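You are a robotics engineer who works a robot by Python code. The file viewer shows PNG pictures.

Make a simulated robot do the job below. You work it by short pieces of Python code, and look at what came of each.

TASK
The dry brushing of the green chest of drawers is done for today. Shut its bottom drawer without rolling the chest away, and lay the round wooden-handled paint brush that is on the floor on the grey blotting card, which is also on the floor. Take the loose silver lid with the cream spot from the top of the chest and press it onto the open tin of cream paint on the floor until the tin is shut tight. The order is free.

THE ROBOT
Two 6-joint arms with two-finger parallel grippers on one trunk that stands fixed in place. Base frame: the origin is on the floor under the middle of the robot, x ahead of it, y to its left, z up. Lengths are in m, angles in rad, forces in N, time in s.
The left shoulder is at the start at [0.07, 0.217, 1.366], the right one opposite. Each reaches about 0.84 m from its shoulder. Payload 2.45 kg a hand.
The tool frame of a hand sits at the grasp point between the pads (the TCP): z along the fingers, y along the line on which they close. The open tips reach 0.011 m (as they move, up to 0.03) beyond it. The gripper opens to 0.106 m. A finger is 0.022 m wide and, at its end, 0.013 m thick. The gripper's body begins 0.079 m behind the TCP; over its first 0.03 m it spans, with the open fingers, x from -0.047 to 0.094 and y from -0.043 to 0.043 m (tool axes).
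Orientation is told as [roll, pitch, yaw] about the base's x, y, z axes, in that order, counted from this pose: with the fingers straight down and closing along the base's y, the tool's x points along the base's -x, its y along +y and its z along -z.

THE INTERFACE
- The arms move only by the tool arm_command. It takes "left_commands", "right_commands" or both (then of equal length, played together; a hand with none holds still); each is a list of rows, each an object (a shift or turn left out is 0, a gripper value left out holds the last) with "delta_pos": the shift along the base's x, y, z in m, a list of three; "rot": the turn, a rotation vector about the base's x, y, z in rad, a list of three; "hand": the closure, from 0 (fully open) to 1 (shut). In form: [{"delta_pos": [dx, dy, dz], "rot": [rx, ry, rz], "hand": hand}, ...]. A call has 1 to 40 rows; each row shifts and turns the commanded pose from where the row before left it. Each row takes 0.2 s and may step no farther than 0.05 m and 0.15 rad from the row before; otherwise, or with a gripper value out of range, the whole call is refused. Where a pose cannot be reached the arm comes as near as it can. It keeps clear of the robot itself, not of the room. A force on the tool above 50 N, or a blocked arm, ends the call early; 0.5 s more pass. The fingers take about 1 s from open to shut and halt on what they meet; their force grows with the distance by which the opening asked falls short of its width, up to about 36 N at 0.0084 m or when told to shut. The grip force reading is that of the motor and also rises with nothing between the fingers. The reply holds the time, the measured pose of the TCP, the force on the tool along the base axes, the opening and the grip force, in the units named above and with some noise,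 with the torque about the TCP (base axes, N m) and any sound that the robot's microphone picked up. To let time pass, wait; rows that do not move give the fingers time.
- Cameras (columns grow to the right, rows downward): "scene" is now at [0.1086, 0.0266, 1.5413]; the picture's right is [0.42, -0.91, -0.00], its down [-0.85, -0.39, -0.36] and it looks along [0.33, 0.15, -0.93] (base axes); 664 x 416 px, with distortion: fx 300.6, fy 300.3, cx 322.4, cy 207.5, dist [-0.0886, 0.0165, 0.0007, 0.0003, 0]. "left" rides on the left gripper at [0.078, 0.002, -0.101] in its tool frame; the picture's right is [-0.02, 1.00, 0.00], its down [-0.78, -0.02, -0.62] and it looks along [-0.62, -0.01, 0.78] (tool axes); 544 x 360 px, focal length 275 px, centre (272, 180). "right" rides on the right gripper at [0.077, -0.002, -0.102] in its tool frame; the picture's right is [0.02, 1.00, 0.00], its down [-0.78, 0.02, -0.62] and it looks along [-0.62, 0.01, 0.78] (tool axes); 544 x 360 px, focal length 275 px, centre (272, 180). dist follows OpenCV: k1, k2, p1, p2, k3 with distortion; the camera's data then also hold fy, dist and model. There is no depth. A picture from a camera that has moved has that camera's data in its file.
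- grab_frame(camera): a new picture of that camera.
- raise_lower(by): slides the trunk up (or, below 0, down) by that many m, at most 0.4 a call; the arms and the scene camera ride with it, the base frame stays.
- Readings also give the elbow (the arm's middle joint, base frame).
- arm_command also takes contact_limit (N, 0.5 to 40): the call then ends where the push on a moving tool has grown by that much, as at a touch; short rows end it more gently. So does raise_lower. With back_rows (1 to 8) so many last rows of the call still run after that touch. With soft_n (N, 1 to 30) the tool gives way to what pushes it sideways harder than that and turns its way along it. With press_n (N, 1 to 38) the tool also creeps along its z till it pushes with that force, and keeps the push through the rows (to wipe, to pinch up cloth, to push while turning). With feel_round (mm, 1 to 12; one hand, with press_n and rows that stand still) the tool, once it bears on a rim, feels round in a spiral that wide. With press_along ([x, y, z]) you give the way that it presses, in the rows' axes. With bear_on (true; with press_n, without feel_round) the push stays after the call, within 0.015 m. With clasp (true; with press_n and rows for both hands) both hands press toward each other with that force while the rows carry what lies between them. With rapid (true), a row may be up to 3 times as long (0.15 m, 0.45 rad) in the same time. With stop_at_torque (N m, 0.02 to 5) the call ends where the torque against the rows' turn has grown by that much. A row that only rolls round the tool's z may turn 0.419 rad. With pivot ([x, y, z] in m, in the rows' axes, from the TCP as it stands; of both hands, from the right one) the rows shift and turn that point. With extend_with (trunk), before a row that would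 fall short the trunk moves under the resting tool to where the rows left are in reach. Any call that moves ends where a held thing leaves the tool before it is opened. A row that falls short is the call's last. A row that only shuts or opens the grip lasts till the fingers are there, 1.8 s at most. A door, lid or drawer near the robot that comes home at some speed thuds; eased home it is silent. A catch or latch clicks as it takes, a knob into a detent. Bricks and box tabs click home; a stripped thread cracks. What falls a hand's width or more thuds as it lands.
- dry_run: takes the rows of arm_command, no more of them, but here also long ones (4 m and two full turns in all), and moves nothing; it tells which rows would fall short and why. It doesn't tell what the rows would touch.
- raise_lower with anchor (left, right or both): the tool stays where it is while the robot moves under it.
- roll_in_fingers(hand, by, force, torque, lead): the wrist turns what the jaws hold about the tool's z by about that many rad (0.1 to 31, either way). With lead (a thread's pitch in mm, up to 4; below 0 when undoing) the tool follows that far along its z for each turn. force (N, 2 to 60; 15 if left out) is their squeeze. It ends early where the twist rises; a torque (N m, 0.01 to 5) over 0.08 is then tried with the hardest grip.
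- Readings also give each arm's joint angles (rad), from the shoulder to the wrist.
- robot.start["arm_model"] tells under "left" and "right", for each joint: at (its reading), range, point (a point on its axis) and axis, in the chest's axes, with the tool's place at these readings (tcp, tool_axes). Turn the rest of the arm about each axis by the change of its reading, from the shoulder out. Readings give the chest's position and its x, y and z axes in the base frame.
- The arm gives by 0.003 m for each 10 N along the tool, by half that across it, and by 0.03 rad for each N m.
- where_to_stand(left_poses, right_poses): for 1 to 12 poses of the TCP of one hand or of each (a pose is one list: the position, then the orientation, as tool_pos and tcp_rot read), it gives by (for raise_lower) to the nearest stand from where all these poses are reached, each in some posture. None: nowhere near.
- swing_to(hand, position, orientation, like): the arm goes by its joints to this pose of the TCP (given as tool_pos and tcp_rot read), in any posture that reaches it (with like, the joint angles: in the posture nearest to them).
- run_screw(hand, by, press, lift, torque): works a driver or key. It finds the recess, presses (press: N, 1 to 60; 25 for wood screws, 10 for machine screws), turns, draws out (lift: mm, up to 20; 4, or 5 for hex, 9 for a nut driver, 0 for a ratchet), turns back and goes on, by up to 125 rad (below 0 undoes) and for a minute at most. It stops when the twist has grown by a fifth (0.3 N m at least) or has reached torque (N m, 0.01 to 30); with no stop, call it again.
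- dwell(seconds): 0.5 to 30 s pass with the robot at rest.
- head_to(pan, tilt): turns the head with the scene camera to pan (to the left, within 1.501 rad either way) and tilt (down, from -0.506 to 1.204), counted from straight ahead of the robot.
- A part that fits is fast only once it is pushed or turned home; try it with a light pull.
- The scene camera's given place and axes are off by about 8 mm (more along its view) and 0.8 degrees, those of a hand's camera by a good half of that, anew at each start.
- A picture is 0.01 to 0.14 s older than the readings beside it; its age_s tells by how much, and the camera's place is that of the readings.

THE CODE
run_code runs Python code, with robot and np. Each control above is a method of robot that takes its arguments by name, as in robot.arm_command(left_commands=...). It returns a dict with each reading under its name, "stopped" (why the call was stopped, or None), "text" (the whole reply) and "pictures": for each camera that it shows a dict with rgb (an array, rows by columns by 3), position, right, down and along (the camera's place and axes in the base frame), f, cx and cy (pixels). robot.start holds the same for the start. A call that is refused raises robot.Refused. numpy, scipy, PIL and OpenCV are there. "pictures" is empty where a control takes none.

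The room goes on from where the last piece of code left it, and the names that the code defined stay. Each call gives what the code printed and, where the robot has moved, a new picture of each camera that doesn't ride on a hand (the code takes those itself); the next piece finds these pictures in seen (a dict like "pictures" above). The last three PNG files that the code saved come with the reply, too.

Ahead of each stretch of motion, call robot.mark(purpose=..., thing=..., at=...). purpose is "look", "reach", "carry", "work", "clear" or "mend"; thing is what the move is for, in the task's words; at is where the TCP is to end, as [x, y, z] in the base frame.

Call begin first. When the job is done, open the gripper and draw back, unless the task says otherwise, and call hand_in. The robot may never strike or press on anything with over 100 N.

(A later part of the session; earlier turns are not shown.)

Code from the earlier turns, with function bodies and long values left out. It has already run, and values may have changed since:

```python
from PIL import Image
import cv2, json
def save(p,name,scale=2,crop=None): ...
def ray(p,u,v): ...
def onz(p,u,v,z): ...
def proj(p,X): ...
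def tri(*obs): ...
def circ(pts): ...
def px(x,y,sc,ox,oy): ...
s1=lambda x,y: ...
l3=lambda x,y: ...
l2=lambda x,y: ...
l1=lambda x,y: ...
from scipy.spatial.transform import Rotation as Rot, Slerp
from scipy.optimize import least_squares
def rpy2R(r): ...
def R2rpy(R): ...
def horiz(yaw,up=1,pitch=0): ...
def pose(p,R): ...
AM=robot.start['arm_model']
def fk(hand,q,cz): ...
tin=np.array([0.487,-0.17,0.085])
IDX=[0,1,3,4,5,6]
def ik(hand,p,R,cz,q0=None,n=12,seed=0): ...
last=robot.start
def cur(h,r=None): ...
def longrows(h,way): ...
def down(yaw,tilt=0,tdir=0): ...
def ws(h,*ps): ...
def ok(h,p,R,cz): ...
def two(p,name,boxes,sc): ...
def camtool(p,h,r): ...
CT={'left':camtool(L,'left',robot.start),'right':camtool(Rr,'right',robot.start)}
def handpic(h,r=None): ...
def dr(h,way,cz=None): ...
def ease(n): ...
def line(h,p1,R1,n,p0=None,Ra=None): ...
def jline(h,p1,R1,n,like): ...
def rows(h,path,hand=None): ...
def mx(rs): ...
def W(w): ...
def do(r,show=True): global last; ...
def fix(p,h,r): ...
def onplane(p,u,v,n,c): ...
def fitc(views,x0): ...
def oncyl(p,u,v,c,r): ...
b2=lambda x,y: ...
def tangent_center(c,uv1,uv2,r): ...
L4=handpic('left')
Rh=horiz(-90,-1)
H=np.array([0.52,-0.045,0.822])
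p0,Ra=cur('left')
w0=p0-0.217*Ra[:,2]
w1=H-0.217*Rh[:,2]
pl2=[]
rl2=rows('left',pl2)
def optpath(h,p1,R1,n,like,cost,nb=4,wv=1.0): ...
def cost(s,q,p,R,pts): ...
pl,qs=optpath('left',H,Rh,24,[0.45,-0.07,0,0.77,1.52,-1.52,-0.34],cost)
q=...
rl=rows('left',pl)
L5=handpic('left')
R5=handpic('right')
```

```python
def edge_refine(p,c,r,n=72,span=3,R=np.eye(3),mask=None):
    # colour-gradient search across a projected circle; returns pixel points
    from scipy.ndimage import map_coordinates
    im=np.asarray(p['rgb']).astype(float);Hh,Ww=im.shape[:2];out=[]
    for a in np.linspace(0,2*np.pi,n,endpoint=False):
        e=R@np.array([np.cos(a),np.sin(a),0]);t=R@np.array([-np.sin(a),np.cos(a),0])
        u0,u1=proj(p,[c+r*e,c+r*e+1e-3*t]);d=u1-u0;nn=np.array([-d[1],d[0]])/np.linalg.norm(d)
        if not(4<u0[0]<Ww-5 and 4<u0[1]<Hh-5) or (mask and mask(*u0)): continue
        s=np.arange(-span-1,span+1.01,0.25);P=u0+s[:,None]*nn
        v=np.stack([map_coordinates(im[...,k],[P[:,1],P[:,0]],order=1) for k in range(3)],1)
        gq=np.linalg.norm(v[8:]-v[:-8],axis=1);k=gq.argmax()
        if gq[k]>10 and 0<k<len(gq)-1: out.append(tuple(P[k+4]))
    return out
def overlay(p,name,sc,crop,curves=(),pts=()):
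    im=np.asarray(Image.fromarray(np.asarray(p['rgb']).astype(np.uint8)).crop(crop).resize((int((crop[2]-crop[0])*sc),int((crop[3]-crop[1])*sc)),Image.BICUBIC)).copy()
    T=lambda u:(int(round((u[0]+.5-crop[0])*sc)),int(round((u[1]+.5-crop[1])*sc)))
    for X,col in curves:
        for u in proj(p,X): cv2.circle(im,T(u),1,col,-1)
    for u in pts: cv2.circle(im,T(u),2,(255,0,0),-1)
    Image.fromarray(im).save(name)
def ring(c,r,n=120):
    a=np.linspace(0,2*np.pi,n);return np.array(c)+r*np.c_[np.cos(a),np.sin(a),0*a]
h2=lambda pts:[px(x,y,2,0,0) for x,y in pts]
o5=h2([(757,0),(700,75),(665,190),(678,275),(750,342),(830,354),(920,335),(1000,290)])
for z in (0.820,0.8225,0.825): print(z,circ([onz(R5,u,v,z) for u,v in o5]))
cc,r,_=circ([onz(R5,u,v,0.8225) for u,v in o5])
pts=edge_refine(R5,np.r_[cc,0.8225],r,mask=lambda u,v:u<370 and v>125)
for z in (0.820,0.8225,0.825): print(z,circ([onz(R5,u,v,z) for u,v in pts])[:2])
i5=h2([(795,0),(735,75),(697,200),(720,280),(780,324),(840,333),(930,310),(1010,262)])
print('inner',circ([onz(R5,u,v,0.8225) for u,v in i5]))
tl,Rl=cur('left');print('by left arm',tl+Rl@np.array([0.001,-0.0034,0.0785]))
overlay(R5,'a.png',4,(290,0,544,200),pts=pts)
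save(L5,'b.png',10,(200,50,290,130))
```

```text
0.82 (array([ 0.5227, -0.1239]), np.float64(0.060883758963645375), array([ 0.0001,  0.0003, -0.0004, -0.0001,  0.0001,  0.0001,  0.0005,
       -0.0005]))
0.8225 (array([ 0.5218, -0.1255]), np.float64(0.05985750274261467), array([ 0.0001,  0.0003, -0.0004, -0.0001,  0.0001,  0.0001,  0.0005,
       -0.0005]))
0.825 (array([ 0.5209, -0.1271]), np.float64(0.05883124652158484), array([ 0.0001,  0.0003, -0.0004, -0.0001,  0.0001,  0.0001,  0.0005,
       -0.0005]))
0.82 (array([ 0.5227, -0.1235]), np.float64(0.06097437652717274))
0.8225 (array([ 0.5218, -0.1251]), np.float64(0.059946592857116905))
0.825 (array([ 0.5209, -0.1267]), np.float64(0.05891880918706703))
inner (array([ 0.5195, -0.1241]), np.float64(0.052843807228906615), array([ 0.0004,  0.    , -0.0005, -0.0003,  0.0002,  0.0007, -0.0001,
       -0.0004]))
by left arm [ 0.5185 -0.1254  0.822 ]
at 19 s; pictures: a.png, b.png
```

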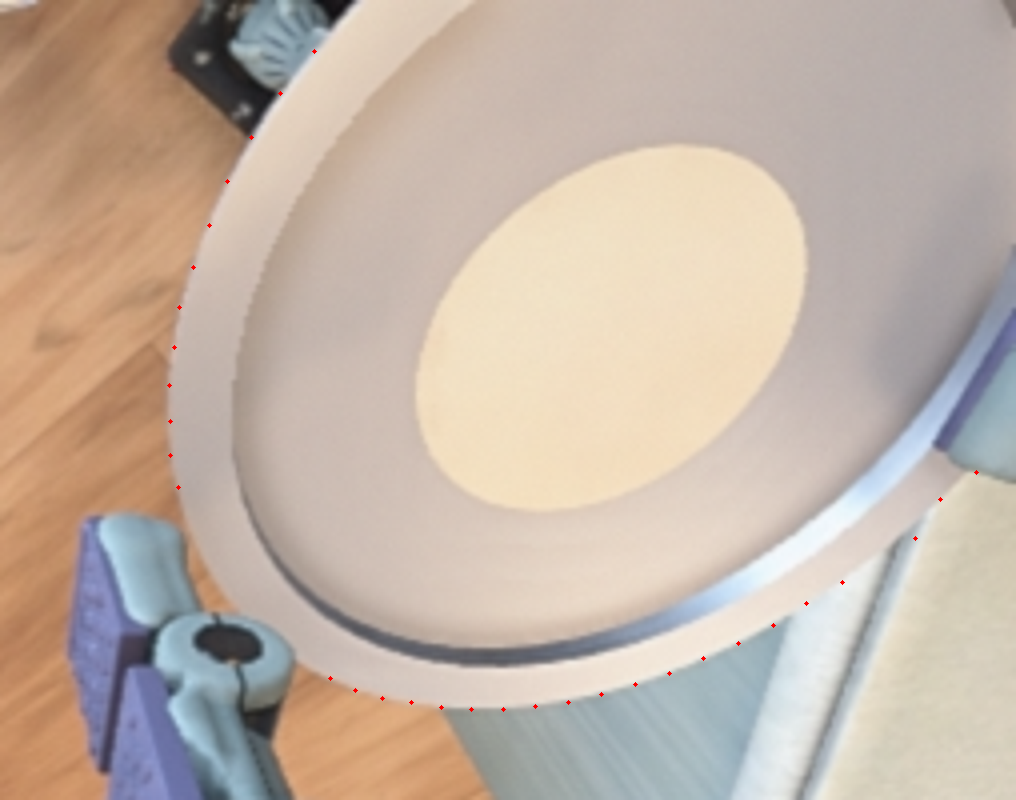

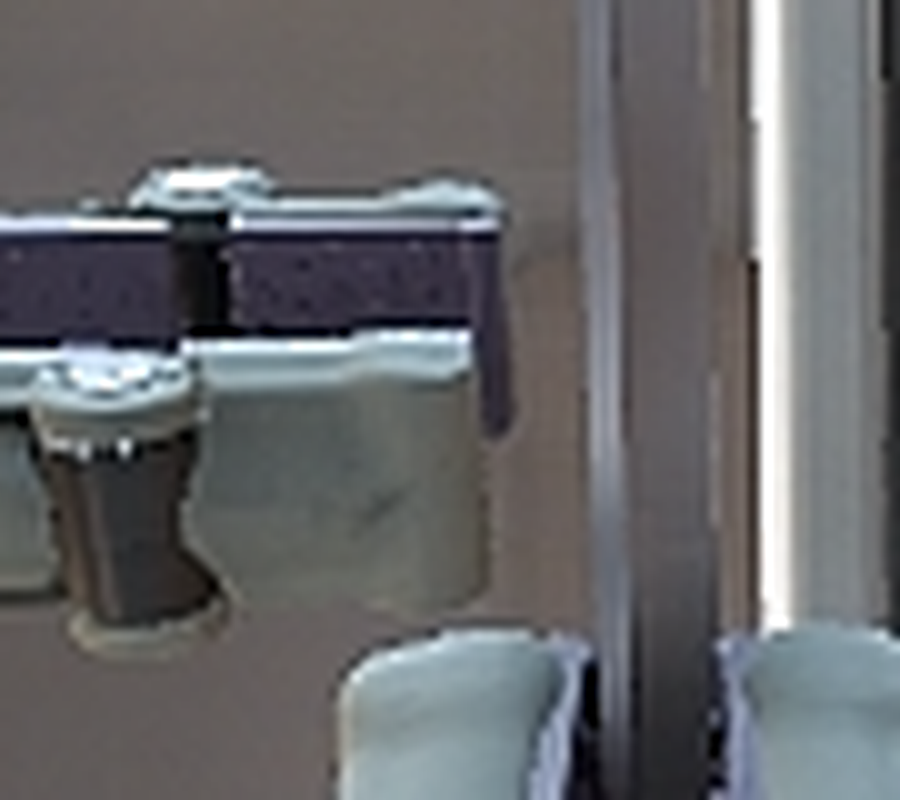

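```python
def edges_row(p,v,u0,u1):
    im=np.asarray(p['rgb']).astype(float)[v-1:v+2].mean(0);gq=np.linalg.norm(im[1:]-im[:-1],axis=1)
    k=u0+gq[u0:u1].argmax();w=gq[k-1:k+2];return (w*np.arange(k-1,k+2)).sum()/w.sum()+0.5
cL=CT['left'];cxz=tangent_center(cL,px(375,15,5,190,0),px(395,869,5,190,0),0.0525);print(cxz)
def hit(u,v,r):
    o,d=ray(cL,u,v);O=o[[0,2]]-cxz;D=d[[0,2]];a=D@D;b=O@D;t=(-b-np.sqrt(max(0,b*b-a*(O@O-r*r))))/a;return o+t*d
for P in (L4,L5):
    top=[];bot=[]
    for v in list(range(6,108,4)):
        ue=int(256.5+v*0.02);top.append(hit(edges_row(P,v,ue-3,ue+2),v,0.06))
        ue=int(268.5+v*0.03);bot.append(hit(edges_row(P,v,ue-2,ue+3),v,0.0525))
    for X in (np.array(top),np.array(bot)):
        A=np.c_[np.ones(len(X)),X[:,0],X[:,2]-0.0785];s=np.linalg.lstsq(A,X[:,1],rcond=None)[0];print(s,np.std(A@s-X[:,1]).round(5),'far rim y',s[0]+s[2]*0.056)
tr,Rr_=cur('right')
print('right outer tip seen',onplane(L5,*px(500,230,10,200,50),[0,1,0],tr[1]-0.0148),onplane(L5,*px(515,430,10,200,50),[0,1,0],tr[1]-0.0148),'by arm',tr[2]-0.0305)
print('far rim top',tl+Rl@np.array([0,-0.0034,0.0785+0.056]))
```

```text
[0.0008 0.0779]
[-0.0019 -0.0183  0.0049] 0.0001 far rim y -0.0016258507496438037
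[ 0.0026 -0.0088 -0.0195] 0.00011 far rim y 0.0015253668734447362
[-0.0062  0.0308 -0.0511] 9e-05 far rim y -0.009016327232789898
[ 0.0042 -0.0179  0.0128] 0.00017 far rim y 0.004875590024565852
right outer tip seen [ 0.5351 -0.227   0.8375] [ 0.5555 -0.227   0.8374] by arm 0.8386
far rim top [ 0.5197 -0.1814  0.8216]
at 19 s; pictures: none, as the robot has not moved
```

```python
def bez(pts,Rs,n):
    from math import comb
    pts=np.array(pts,float);k=len(pts)-1;rv=Rot.from_matrix(Rs[1]@Rs[0].T).as_rotvec()
    return [(sum(comb(k,i)*s**i*(1-s)**(k-i)*pts[i] for i in range(k+1)),Rot.from_rotvec(rv*s).as_matrix()@Rs[0]) for s in ease(n)]
def brief(h):
    print(h,last[h+'_tool_pos'],last[h+'_tcp_rot'],'F',last[h+'_wrist_force'],'T',last[h+'_torque'],'w',last[h+'_grip_width'],last[h+'_grip_force'],'stop',last['stopped'])
G=np.array([0.5205,-0.1804,0.8500]);p,R=cur('right')
path=bez([p,G+[0,0,0.016],G+[0,0,0.016],G],(R,down(0)),8);print(np.array([a for a,_ in path]))
rr=rows('right',path,W(0.024))+[{},{}]
t=robot.dry_run(right_commands=rr)['text'];print(t)
if t.startswith('every'):
    robot.mark(purpose='reach',thing='silver lid with the cream spot',at=[0.5205,-0.1804,0.8475])
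    do(robot.arm_command(right_commands=rr))
    L6=handpic('left');R6=handpic('right');save(L6,'a.png',8,(190,0,300,130));save(R6,'b.png',3,(180,0,544,260))
```

```text
[[ 0.543  -0.2058  0.8685]
 [ 0.5355 -0.1974  0.8675]
 [ 0.5287 -0.1897  0.8663]
 [ 0.524  -0.1844  0.8644]
 [ 0.5216 -0.1816  0.8615]
 [ 0.5207 -0.1806  0.8575]
 [ 0.5205 -0.1804  0.8532]
 [ 0.5205 -0.1804  0.85  ]]
every row is in reach
time_s: 21.4
left_tool_pos: [0.5196, -0.0469, 0.8186]
left_tcp_rot: [-1.56, -0.001, 0.003]
left_wrist_force: [0.0, -0.7, -2.1]
left_mean force: [0.06, -0.44, -1.59]
left_torque: [0.14, 0.02, 0.01]
left_grip_width: 0.0062
left_grip_force: 35.2
left_joint angles: [0.485, -0.082, 0.0, 0.672, 1.51, -1.497, -0.417]
left_elbow: [0.2345, 0.1938, 0.9798]
right_tool_pos: [0.5191, -0.1799, 0.8492]
right_tcp_rot: [0.002, 0.001, -0.001]
right_wrist_force: [-0.6, 0.4, 0.9]
right_mean force: [-0.05, 0.2, 1.79]
right_torque: [0.03, 0.01, -0.03]
right_grip_width: 0.0236
right_grip_force: 0.9
right_joint angles: [0.389, -0.115, 0.0, 1.597, -0.113, -1.983, -0.002]
right_elbow: [0.2088, -0.1815, 0.9672]
right joints allow a turn about the tool's z of: [2.967, -2.967]
trunk travel left (down, up): [-0.701, 0.239]
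chest position: [0.0036, 0.0006, 1.2283]
chest axes: [[1.0, 0.0, -0.0032], [0.0, 1.0, 0.0002], [0.0032, -0.0002, 1.0]]
head pan, tilt: [0.429, 1.201]
at 21 s; pictures: scene, a.png, b.png
```

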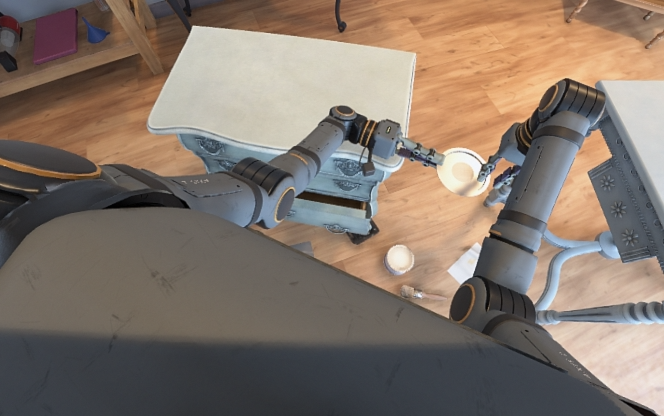

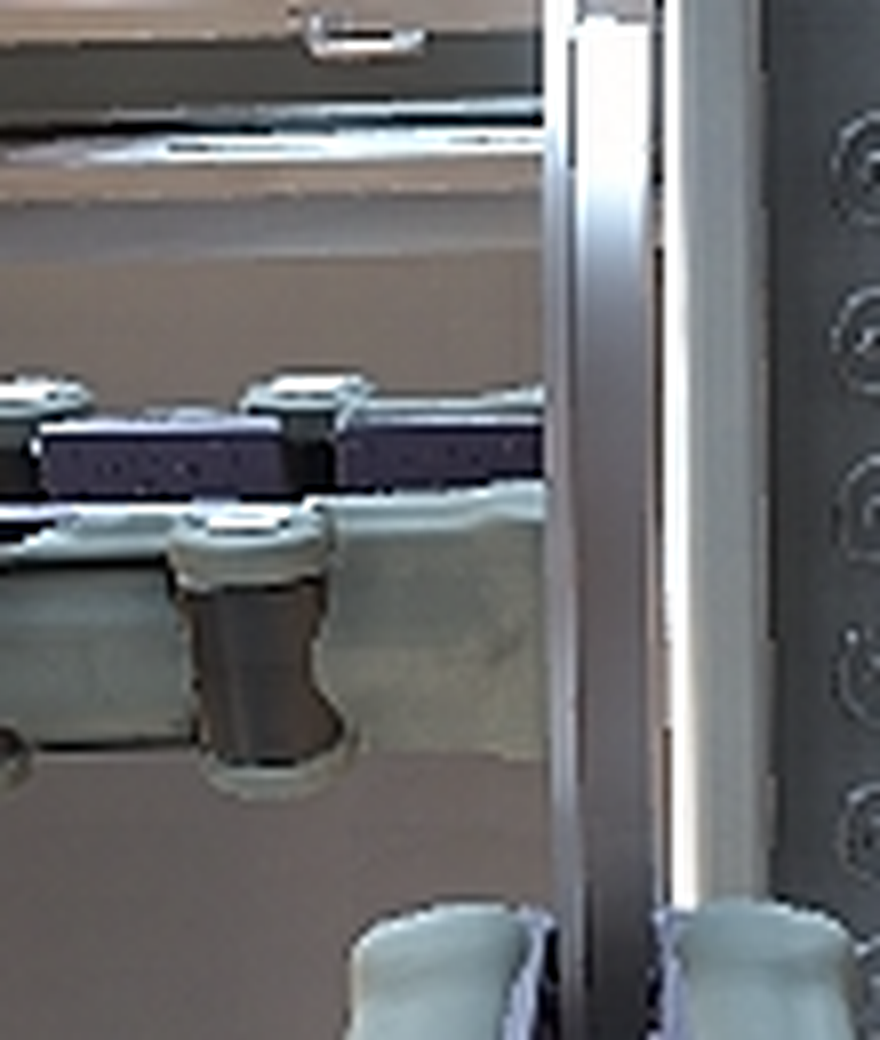

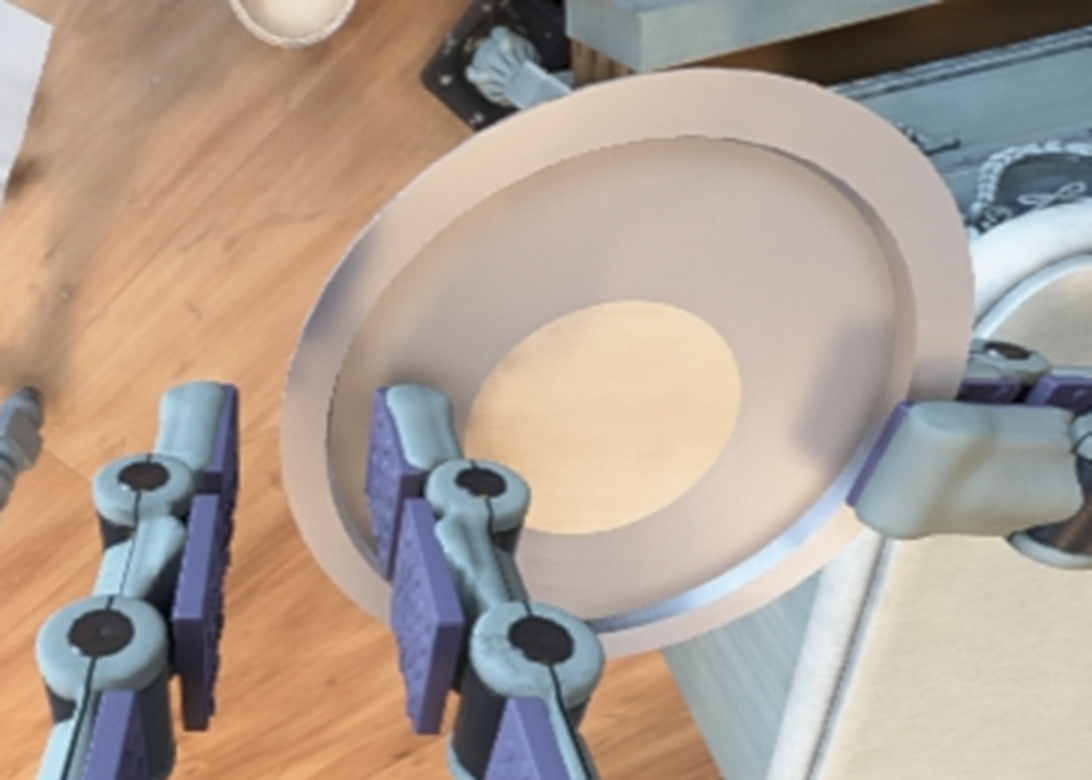

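```python
ims=[Image.fromarray(np.asarray(P['rgb']).astype(np.uint8)).crop((248,0,282,70)).resize((34*12,70*12),Image.BICUBIC) for P in (L4,L5,L6)]
o=Image.new('RGB',(34*12*3,840))
for i,m in enumerate(ims):o.paste(m,(i*408,0))
o.save('a.png')
for v in (8,20,60,100):
  for P in (L4,L5,L6): print(v,np.asarray(P['rgb']).astype(float)[v-1:v+2,254:276].mean((0,2)).astype(int))
def fit3(p,sets,x0):
    # sets: [(pts,r)], all in one plane; x=(cx,cy,cz,ax,ay)
    def f(x):
        n=np.array([x[3],x[4],1.]);n/=np.linalg.norm(n);o=[]
        for pts,r in sets:
            for u,v in pts:o.append(np.linalg.norm(onplane(p,u,v,n,n@x[:3])-x[:3])-r)
        return np.array(o)
    s=least_squares(f,x0,loss='soft_l1',f_scale=0.0002);return s.x,np.std(s.fun).round(5)
m=lambda u,v:(295<u<390 and v>190) or (u>455 and v>125)
po=edge_refine(R6,np.array([0.521,-0.125,0.821]),0.06,span=6,mask=m)
print(fit3(R6,[(po,0.06)],[0.521,-0.125,0.821,0,0]))
print(fit3(R5,[(pts,0.06)],[0.521,-0.125,0.821,0,0]))
for z in (0.819,0.821,0.823): print(z,circ([onz(R6,u,v,z) for u,v in po])[:2])
overlay(R6,'b.png',3,(180,0,544,260),pts=po)
tl,Rl=cur('left');tr,_=cur('right')
print('far rim top px',proj(cL,[[0,-0.0034,0.134],[0,0.0033,0.134]]))
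print('outer pad base',onplane(L6,*px(335,430,8,190,0),[0,1,0],tr[1]-0.0118),'before',onplane(L5,*px(230,232,10,200,50),[0,1,0],-0.227))
print('far rim top',tl+Rl@np.array([0,-0.0034,0.134]))
```

```text
8 [185 185 185 182 183 194 131 145 148 147 148 149 149 151 141 190 181 181
 182 181 180 180]
8 [ 85  87  54 255 251 251 235 250 250 250 250 250 250 250 251 255 125 148
 145 142 110 215]
8 [ 87  91  93  58 255 255 255 109 255 254 253 253 253 253 253 254 255 142
  80 255 255 157]
20 [186 186 177 226 227 243 132 156 155 157 160 162 163 164 162 179 187 185
 185 185 185 184]
20 [136 132 121 183 205 198 185 253 250 250 250 250 251 251 251 255 104 130
 129 125  86 216]
20 [125 123 127 117 219 205 218 106 255 254 253 253 253 253 254 254 251 100
  53 255 255 164]
60 [193 194 195 177 255 254 254 232 254 253 253 252 253 253 253 253 252 171
 186 186 185 184]
60 [100 100 101  98 115 111 116  86  88  93  93  93  94  95  95  97 100 100
 100  99  74 209]
60 [138 134 133 137 118 125 132  95  88  94  95  94  96  98  99  98 102 122
  57 255 246 252]
100 [196 194 193 193 179 249 253 253 214 249 248 248 249 250 251 251 253 232
 166 183 184 184]
100 [ 95  96  96  96  92 118 121 121 106  86  90  89  89  90  89  91  85 119
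  96  99  97  62]
100 [102 102 102 102  96 130 130 135  97  91  90  91  92  92  93  94  88 115
 136  81 255 246]
(array([ 0.5194, -0.1244,  0.8181,  0.0033, -0.0151]), np.float64(0.00038))
(array([ 0.5213, -0.1253,  0.823 , -0.0042,  0.0119]), np.float64(0.00042))
0.819 (array([ 0.5189, -0.1244]), np.float64(0.059850796737009784))
0.821 (array([ 0.5177, -0.1254]), np.float64(0.058926927762148494))
0.823 (array([ 0.5165, -0.1263]), np.float64(0.058003058787291985))
far rim top px [[263.9972  70.7321]
 [272.0203  70.567 ]]
outer pad base [ 0.5083 -0.1917  0.8476] before [ 0.5346 -0.227   0.8645]
far rim top [ 0.52   -0.1809  0.8206]
at 21 s; pictures: a.png, b.png
```

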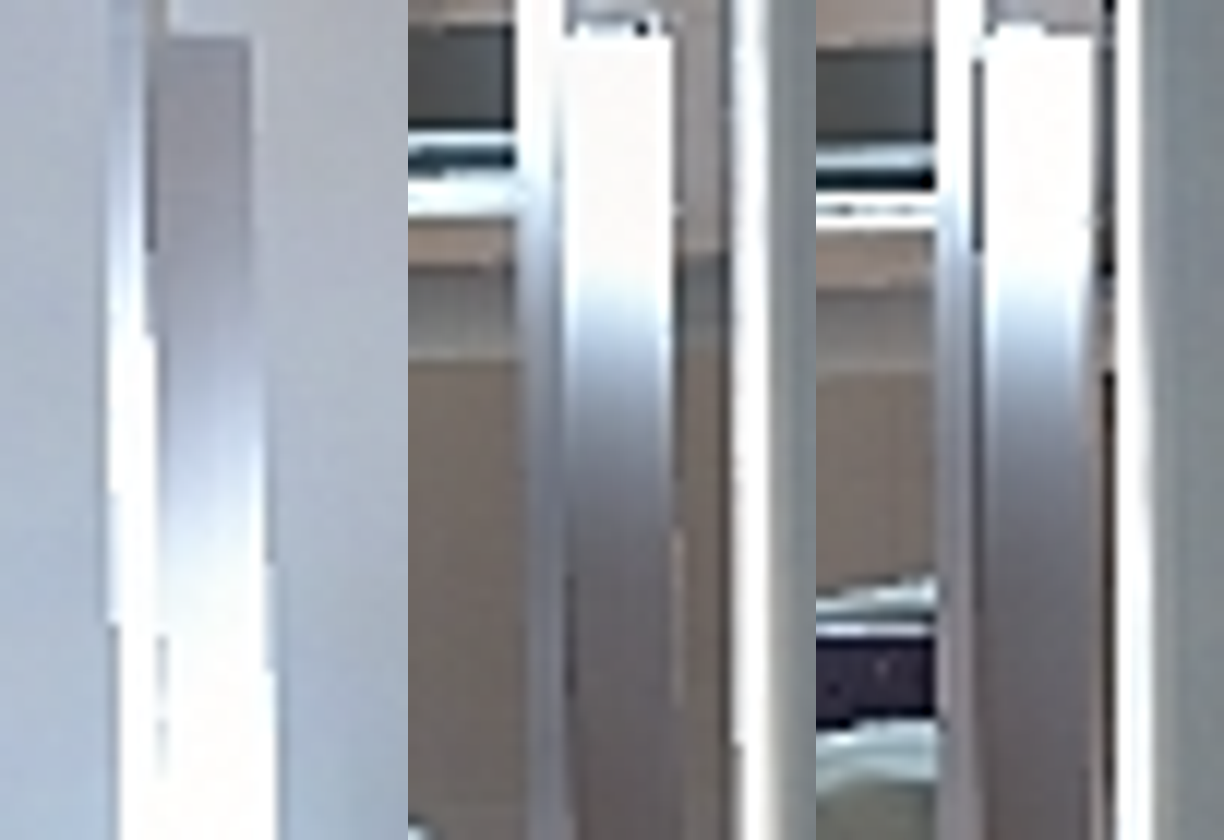

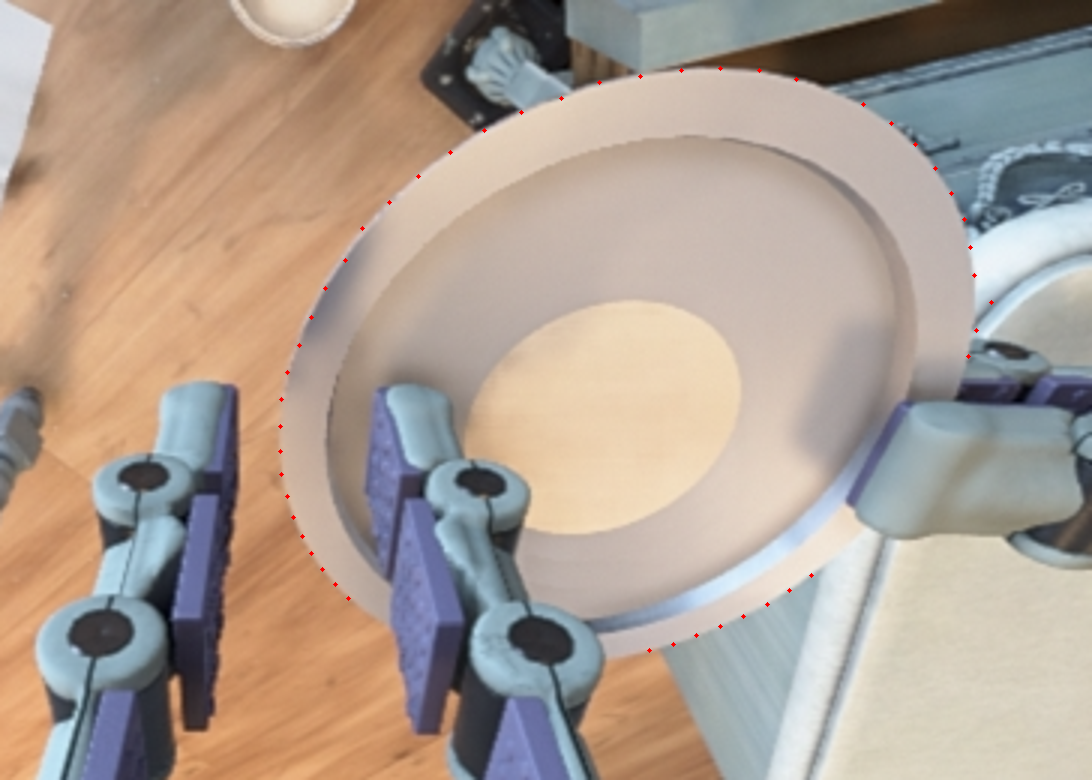

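```python
lidH=np.array([0.5195,-0.1248,0.819]);Rg=horiz(30,-1);preR=lidH-0.115*Rg[:,2]
HP=np.array([[0,0,0.03],[0,0.025,0.03],[0,-0.025,0.03],[0,0.03,-0.02],[0,-0.03,-0.02],[0.09,0,-0.09],[0.045,0.043,-0.08],[-0.045,0.043,-0.08],[0.045,-0.043,-0.08],[-0.045,-0.043,-0.08]])
def ddisc(P):
    return np.hypot(np.maximum(0,np.linalg.norm(P[:,:2]-lidH[:2],axis=1)-0.06),np.maximum(0,P[:,2]-lidH[2]-0.003))
pf0=fk('right',last['right_joint angles'],last['chest position'][2])[0];off=cur('right')[0]-pf0;print(off)
def cost(s,q,p,R,pts):
    P=p+off+HP@R.T
    return np.r_[80*np.maximum(0,min(0.024,0.16*s)-ddisc(P)),20*max(0,-0.10-q[1]),3*(p-np.array([0.5,-0.2,0.85]))]
pr,qs=optpath('right',preR,Rg,26,[-0.5,0.2,0,1.6,-0.6,0.65,-0.85],cost)
for (p,R),q in zip(pr,qs): print(p+0.03*R[:,2],ddisc(p+HP@R.T).min().round(3),q.round(2))
rr=rows('right',pr,W(0.03));print(mx(rr),robot.dry_run(right_commands=rr)['text'])
```

```text
[ 0.0016 -0.0004 -0.0034]
right ik 0.0 [-0.55  0.27  0.    1.73 -0.68  0.61 -0.74]
[ 0.5211 -0.1903  0.8164] 0.0 [ 0.37 -0.11  0.    1.62 -0.14 -1.95 -0.01]
[ 0.5234 -0.204   0.8136] 0.0 [ 0.34 -0.1   0.    1.65 -0.18 -1.91 -0.03]
[ 0.5256 -0.2199  0.8115] 0.011 [ 0.3  -0.09  0.    1.68 -0.23 -1.86 -0.05]
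[ 0.5275 -0.2359  0.8105] 0.027 [ 0.26 -0.09  0.    1.72 -0.27 -1.8  -0.08]
[ 0.529  -0.2494  0.8103] 0.038 [ 0.22 -0.08  0.    1.77 -0.3  -1.73 -0.11]
[ 0.5304 -0.2578  0.8105] 0.042 [ 0.16 -0.08  0.    1.81 -0.32 -1.66 -0.14]
[ 0.5319 -0.2594  0.8103] 0.042 [ 0.11 -0.08  0.    1.86 -0.32 -1.58 -0.18]
[ 0.5342 -0.2542  0.81  ] 0.038 [ 0.05 -0.08  0.    1.9  -0.3  -1.49 -0.23]
[ 0.5375 -0.2447  0.8105] 0.032 [-0.   -0.09  0.    1.94 -0.27 -1.39 -0.27]
[ 0.5418 -0.2349  0.8128] 0.026 [-0.06 -0.1   0.    1.97 -0.24 -1.27 -0.32]
[ 0.5465 -0.2288  0.8174] 0.024 [-0.12 -0.1   0.    2.   -0.21 -1.14 -0.37]
[ 0.5507 -0.2285  0.8236] 0.025 [-0.18 -0.1   0.    2.01 -0.21 -0.99 -0.42]
[ 0.553  -0.233   0.8301] 0.028 [-0.23 -0.09  0.    2.02 -0.22 -0.84 -0.46]
[ 0.5527 -0.2393  0.8351] 0.032 [-0.28 -0.07  0.    2.01 -0.25 -0.69 -0.51]
[ 0.5497 -0.2445  0.837 ] 0.037 [-0.33 -0.04  0.    2.   -0.28 -0.55 -0.56]
[ 0.5443 -0.2473  0.8354] 0.042 [-0.37  0.    0.    1.98 -0.31 -0.42 -0.61]
[ 0.5373 -0.2478  0.8313] 0.049 [-0.4   0.04  0.    1.95 -0.33 -0.3  -0.65]
[ 0.5295 -0.2462  0.8266] 0.051 [-0.44  0.08  0.    1.92 -0.35 -0.19 -0.69]
[ 0.5214 -0.2424  0.823 ] 0.049 [-0.46  0.12  0.    1.89 -0.38 -0.07 -0.72]
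[ 0.5129 -0.2358  0.8215] 0.045 [-0.49  0.15  0.    1.86 -0.42  0.04 -0.74]
[ 0.5036 -0.2262  0.8216] 0.038 [-0.5   0.18  0.    1.83 -0.46  0.16 -0.75]
[ 0.493  -0.214   0.8223] 0.031 [-0.52  0.21  0.    1.81 -0.51  0.27 -0.75]
[ 0.4811 -0.2004  0.8226] 0.024 [-0.53  0.23  0.    1.78 -0.56  0.38 -0.75]
[ 0.4684 -0.1873  0.822 ] 0.021 [-0.54  0.25  0.    1.76 -0.61  0.47 -0.75]
[ 0.4562 -0.1759  0.8207] 0.021 [-0.55  0.26  0.    1.75 -0.65  0.55 -0.74]
[ 0.4459 -0.1673  0.819 ] 0.025 [-0.55  0.27  0.    1.73 -0.68  0.61 -0.74]
(np.float64(0.0160533672586456), np.float64(0.14034799189004615)) every row is in reach
at 21 s; pictures: scene
```

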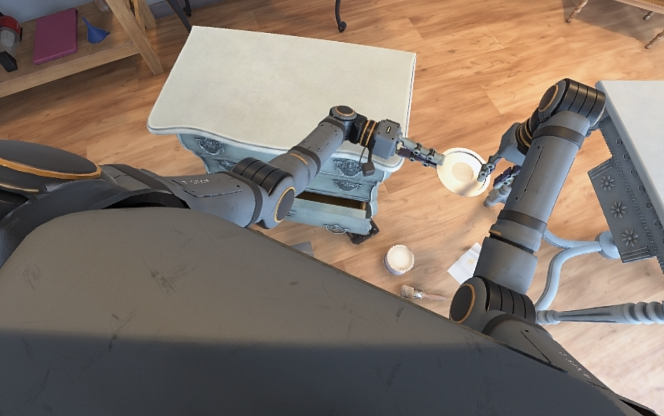

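```python
def tippath(h,ctrl,p1,R1,n,like,tip=0.03,wpow=1.0):
    # wrist joints run straight; the finger tips follow a Bezier curve
    from math import comb
    cz=last['chest position'][2];q0=np.array(last[h+'_joint angles']);p0,Ra=cur(h)
    e,q1=ik(h,np.array(p1),R1,cz,q0=like)[0];print(h,'ik',round(e,4),q1.round(2))
    a,B,_=fk(h,q0,cz);a1,B1,_=fk(h,q1,cz)
    r0=Rot.from_matrix(Ra@B.T).as_rotvec();r1=Rot.from_matrix(R1@B1.T).as_rotvec()
    C=np.array([p0+tip*Ra[:,2]]+list(ctrl)+[np.array(p1)+tip*R1[:,2]],float);k=len(C)-1;out=[];qs=[];q=q0.copy()
    for s in ease(n):
        T=sum(comb(k,i)*s**i*(1-s)**(k-i)*C[i] for i in range(k+1));q=q.copy();q[4:]=(q0+(q1-q0)*s**wpow)[4:]
        of=(1-s)*(p0-a)+s*(np.array(p1)-a1)
        def f(x):
            q[[0,1,3]]=x;p,R,_=fk(h,q,cz);return p+of+tip*R[:,2]-T
        f(least_squares(f,q[[0,1,3]].copy()).x)
        R=Rot.from_rotvec((1-s)*r0+s*r1).as_matrix()@fk(h,q,cz)[1]
        if s>0.9999: R=R1
        out.append((T-tip*R[:,2],R));qs.append(q)
    return out,qs
pr,qs=tippath('right',[[0.54,-0.185,0.85],[0.57,-0.26,0.825],[0.48,-0.235,0.815]],preR,Rg,26,[-0.5,0.2,0,1.6,-0.6,0.65,-0.85])
for (p,R),q in zip(pr,qs): print(p+0.03*R[:,2],ddisc(p+HP@R.T).min().round(3),q.round(2))
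rr=rows('right',pr,W(0.03));print(mx(rr),robot.dry_run(right_commands=rr)['text'])
```

```text
right ik 0.0 [-0.55  0.27  0.    1.73 -0.68  0.61 -0.74]
[ 0.5204 -0.1803  0.8211] 0.0 [ 0.34 -0.12  0.    1.67 -0.12 -1.94 -0.01]
[ 0.5223 -0.1812  0.8234] 0.001 [ 0.29 -0.13  0.    1.74 -0.13 -1.88 -0.03]
[ 0.5246 -0.1827  0.8258] 0.004 [ 0.23 -0.14  0.    1.81 -0.15 -1.82 -0.05]
[ 0.5271 -0.185   0.8281] 0.006 [ 0.17 -0.15  0.    1.88 -0.17 -1.74 -0.07]
[ 0.5298 -0.1882  0.8302] 0.007 [ 0.11 -0.17  0.    1.93 -0.19 -1.65 -0.1 ]
[ 0.5325 -0.1922  0.8318] 0.008 [ 0.05 -0.18  0.    1.98 -0.21 -1.55 -0.13]
[ 0.5349 -0.1968  0.8328] 0.008 [-0.01 -0.2   0.    2.01 -0.23 -1.44 -0.16]
[ 0.5367 -0.202   0.8332] 0.008 [-0.06 -0.21  0.    2.04 -0.26 -1.32 -0.19]
[ 0.5376 -0.2073  0.8331] 0.006 [-0.12 -0.22  0.    2.06 -0.28 -1.2  -0.22]
[ 0.5375 -0.2126  0.8324] 0.007 [-0.18 -0.23  0.    2.06 -0.31 -1.08 -0.26]
[ 0.5361 -0.2174  0.8312] 0.011 [-0.23 -0.24  0.    2.07 -0.34 -0.95 -0.3 ]
[ 0.5333 -0.2213  0.8297] 0.014 [-0.29 -0.25  0.    2.06 -0.37 -0.82 -0.33]
[ 0.5291 -0.2242  0.828 ] 0.018 [-0.34 -0.24  0.    2.05 -0.4  -0.69 -0.37]
[ 0.5235 -0.2257  0.8262] 0.02 [-0.39 -0.23  0.    2.04 -0.42 -0.56 -0.41]
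[ 0.5167 -0.2258  0.8244] 0.022 [-0.44 -0.21  0.    2.02 -0.45 -0.42 -0.44]
[ 0.509  -0.2242  0.8228] 0.023 [-0.49 -0.17  0.    2.   -0.48 -0.3  -0.48]
[ 0.5006 -0.2212  0.8213] 0.024 [-0.53 -0.12  0.    1.98 -0.51 -0.17 -0.52]
[ 0.492  -0.2168  0.8201] 0.025 [-0.56 -0.05  0.    1.95 -0.53 -0.05 -0.55]
[ 0.4834 -0.2112  0.8192] 0.027 [-0.58  0.02  0.    1.92 -0.56  0.06 -0.58]
[ 0.4753 -0.2048  0.8187] 0.027 [-0.59  0.1   0.    1.89 -0.58  0.17 -0.61]
[ 0.4679 -0.1978  0.8183] 0.028 [-0.6   0.16  0.    1.86 -0.6   0.27 -0.64]
[ 0.4613 -0.1906  0.8182] 0.028 [-0.59  0.21  0.    1.83 -0.62  0.36 -0.67]
[ 0.4559 -0.1836  0.8183] 0.027 [-0.58  0.24  0.    1.8  -0.64  0.44 -0.69]
[ 0.4515 -0.1772  0.8185] 0.026 [-0.57  0.26  0.    1.78 -0.66  0.51 -0.71]
[ 0.4482 -0.1716  0.8188] 0.025 [-0.56  0.27  0.    1.75 -0.67  0.57 -0.73]
[ 0.4459 -0.1673  0.819 ] 0.025 [-0.55  0.27  0.    1.73 -0.68  0.61 -0.74]
(np.float64(0.009931995162450826), np.float64(0.16174879308163514)) right hand would fall short: row 7, 8, 9, 10, 11, 12, 13, 14, 15, 16, 17, 18, 19, 20, 21, 22, 23, 24, 25, 26 (row 7: the arm would meet the robot's body; short by 0.003 m and 0.07 rad; another posture of the arm reaches the last pose; with extend_with the robot looks for a place from which the rows are in reach)
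at 21 s; pictures: scene
```

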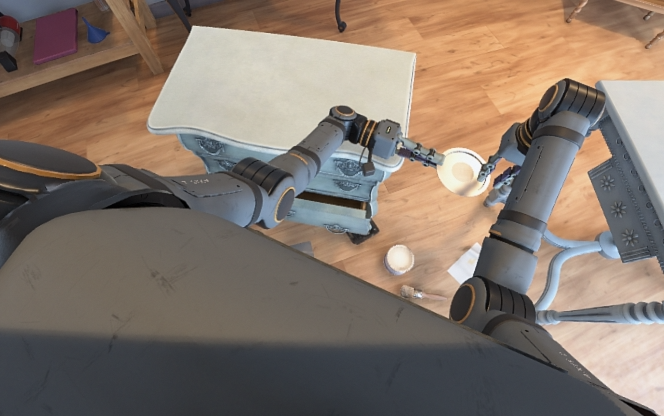

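```python
pr,qs=tippath('right',[[0.54,-0.215,0.865],[0.57,-0.32,0.825],[0.48,-0.25,0.81]],preR,Rg,29,[-0.5,0.2,0,1.6,-0.6,0.65,-0.85])
print([float(ddisc(p+HP@R.T).min().round(3)) for p,R in pr],min(q[1] for q in qs))
rr=rows('right',pr,W(0.03));t=robot.dry_run(right_commands=rr)['text'];print(mx(rr),t)
if t.startswith('every') and mx(rr)[1]<0.15:
    robot.mark(purpose='mend',thing='silver lid with the cream spot',at=[float(v) for v in preR])
    do(robot.arm_command(right_commands=rr))
    L7=handpic('left');R7=handpic('right');save(R7,'a.png');save(R7,'b.png',6,(200,0,360,200))
    S7=robot.grab_frame(camera='scene')['pictures']['scene'];save(S7,'c.png',7,(410,130,540,260))
```

```text
right ik 0.0 [-0.55  0.27  0.    1.73 -0.68  0.61 -0.74]
[0.0, 0.003, 0.005, 0.008, 0.011, 0.012, 0.014, 0.018, 0.024, 0.031, 0.037, 0.043, 0.044, 0.046, 0.048, 0.052, 0.055, 0.054, 0.051, 0.049, 0.046, 0.042, 0.039, 0.035, 0.032, 0.029, 0.027, 0.026, 0.025] -0.14089252713648923
(np.float64(0.01003489449104432), np.float64(0.1313037248242051)) every row is in reach
time_s: 27.6
left_tool_pos: [0.5196, -0.0465, 0.8204]
left_tcp_rot: [-1.564, -0.001, 0.003]
left_wrist_force: [0.2, -0.8, -0.6]
left_torque: [0.03, -0.01, 0.01]
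left_grip_width: 0.0062
left_grip_force: 35.9
left_joint angles: [0.489, -0.082, 0.0, 0.663, 1.517, -1.499, -0.422]
left_elbow: [0.2353, 0.1898, 0.9822]
right_tool_pos: [0.4223, -0.1824, 0.8193]
right_tcp_rot: [-1.571, -0.004, 2.095]
right_wrist_force: [0.3, -0.5, 0.2]
right_torque: [0.0, 0.01, -0.02]
right_grip_width: 0.0297
right_grip_force: 0.0
right_joint angles: [-0.557, 0.276, 0.0, 1.742, -0.675, 0.606, -0.737]
right_elbow: [-0.054, -0.2964, 0.9694]
right joints allow a turn about the tool's z of: [3.665, -2.269]
trunk travel left (down, up): [-0.701, 0.239]
chest position: [0.0031, -0.0002, 1.2293]
chest axes: [[1.0, 0.0, -0.0021], [0.0, 1.0, 0.0006], [0.0021, -0.0006, 1.0]]
head pan, tilt: [0.429, 1.201]
at 28 s; pictures: scene, a.png, b.png, c.png
```

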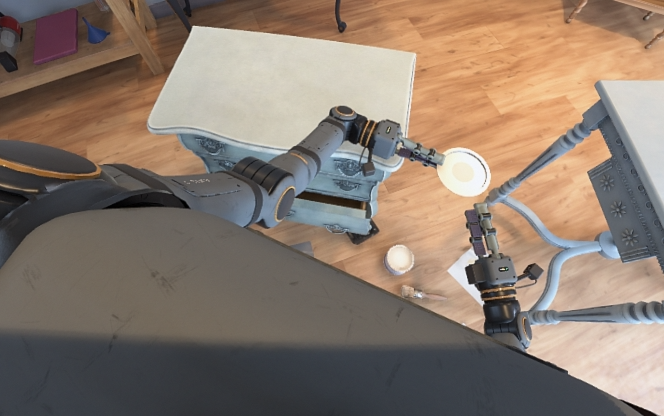

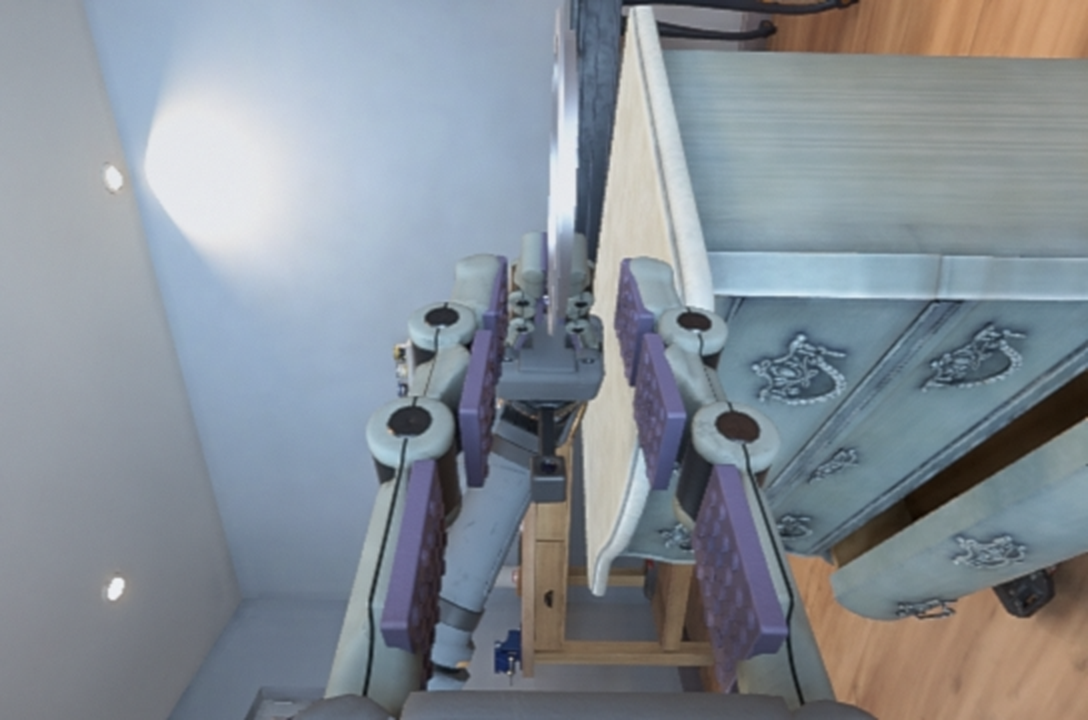

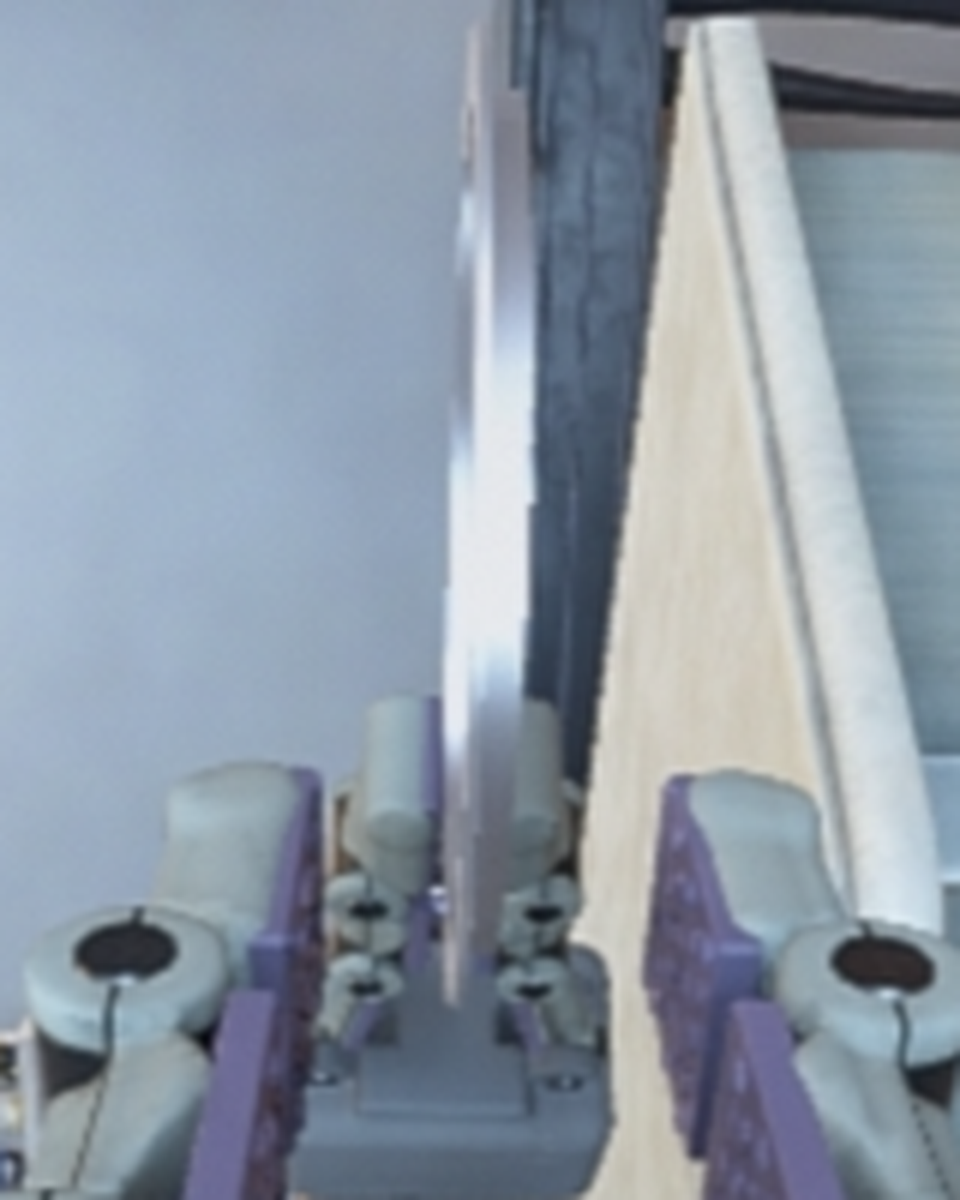

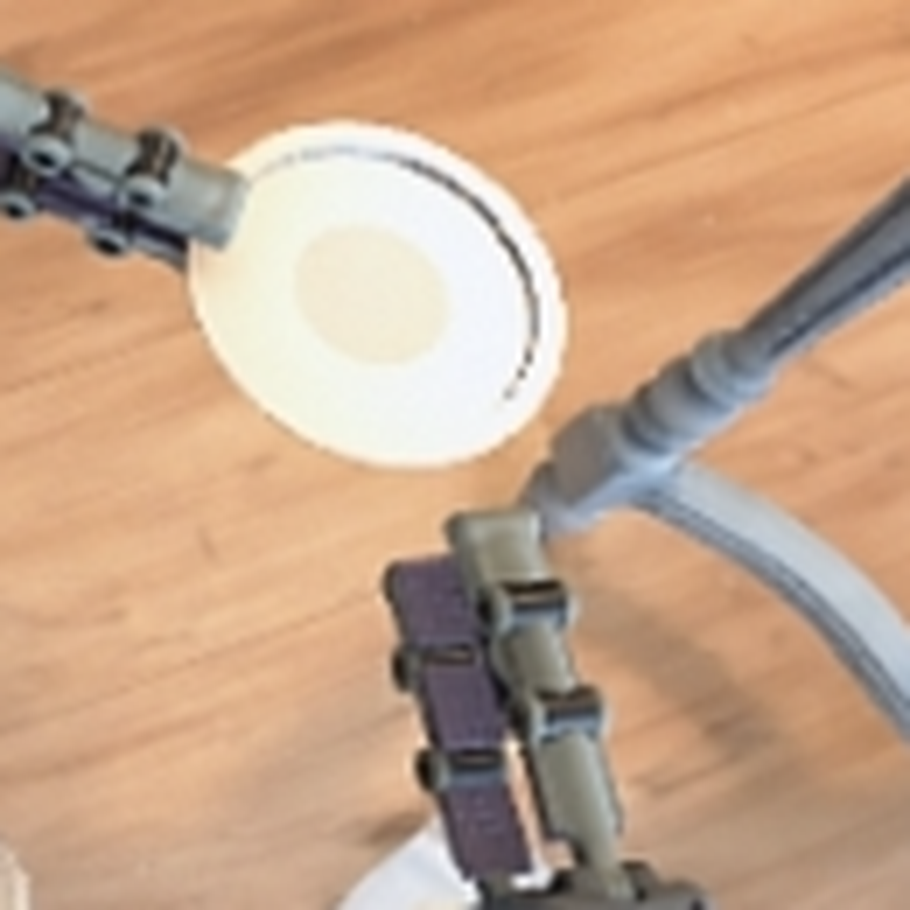

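```python
cR=CT['right'];b=lambda x,y:px(x,y,6,200,0)
cxzR=tangent_center(cR,b(478,20),b(452,1006),0.06);print(cxzR)
def hitR(u,v,r,cx):
    o,d=ray(cR,u,v);O=o[[0,2]]-cx;D=d[[0,2]];a=D@D;b_=O@D;t=(-b_-np.sqrt(max(0,b_*b_-a*(O@O-r*r))))/a;X=o+t*d;return X,np.linalg.norm(X[[0,2]]-cx).round(4)
print('top',hitR(*b(444,700),0.06,cxzR),'bot',hitR(*b(525,700),0.0525,cxzR),hitR(*b(533,400),0.0525,cxzR),'plug tangent',hitR(*b(515,90),0.01,cxzR),'fl',hitR(*b(478,20),0.01,cxzR),hitR(*b(452,1006),0.01,cxzR))
tr,Rr_=cur('right');print(tr+Rr_@np.array([cxzR[0],0,cxzR[1]]))
for yaw in (20,25,30,35):
    R=horiz(yaw,-1,2);print(yaw,ws('right',(tin-0.093*R[:,2],R)),ik('right',tin-0.093*R[:,2],R,0.55,q0=last['right_joint angles'])[0])
```

```text
[-0.0034  0.1166]
top (array([ 0.004 , -0.004 ,  0.0571]), np.float64(0.06)) bot (array([0.0008, 0.0048, 0.0643]), np.float64(0.0525)) (array([0.0286, 0.0045, 0.075 ]), np.float64(0.0525)) plug tangent (array([0.0494, 0.0035, 0.1235]), np.float64(0.0532)) fl (array([ 0.0563, -0.0011,  0.1226]), np.float64(0.06)) (array([-0.0521, -0.0015,  0.0815]), np.float64(0.06))
[ 0.5215 -0.1211  0.8193]
20 -0.7 (np.float64(2.0368373219840603e-08), array([-0.5756,  0.1864,  0.    ,  1.5968, -0.4454,  0.6084, -1.0452]))
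25 -0.7 (np.float64(1.5573365122923945e-09), array([-0.5451,  0.258 ,  0.    ,  1.5639, -0.5023,  0.6616, -0.9423]))
30 -0.7 (np.float64(2.5546189297029867e-08), array([-0.5065,  0.3202,  0.    ,  1.5208, -0.5566,  0.7278, -0.851 ]))
35 -0.7 (np.float64(1.7822673935641862e-12), array([-0.4589,  0.3717,  0.    ,  1.4675, -0.6101,  0.8061, -0.771 ]))
at 28 s; pictures: scene
```

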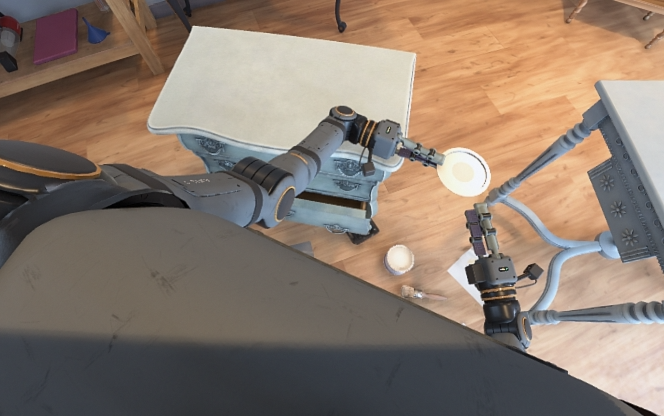

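```python
g=tr+Rr_@np.array([-0.0024,0.0005,0.0386])
robot.mark(purpose='reach',thing='silver lid with the cream spot',at=[float(v) for v in g])
do(robot.arm_command(right_commands=rows('right',line('right',g,Rg,7),W(0.02))),False);brief('right');brief('left');print(g)
R8=handpic('right');save(R8,'b.png',5,(200,0,360,220))
```

```text
right [0.4532, -0.1607, 0.8189] [-1.573, 0.005, 2.094] F [0.5, -0.3, 0.7] T [0.02, -0.04, 0.0] w 0.0195 0.0 stop None
left [0.5195, -0.0464, 0.8205] [-1.564, -0.001, 0.003] F [0.3, -0.1, -0.8] T [0.01, -0.03, 0.01] w 0.0062 35.3 stop None
[ 0.4545 -0.161   0.8188]
at 29 s; pictures: scene, b.png
```

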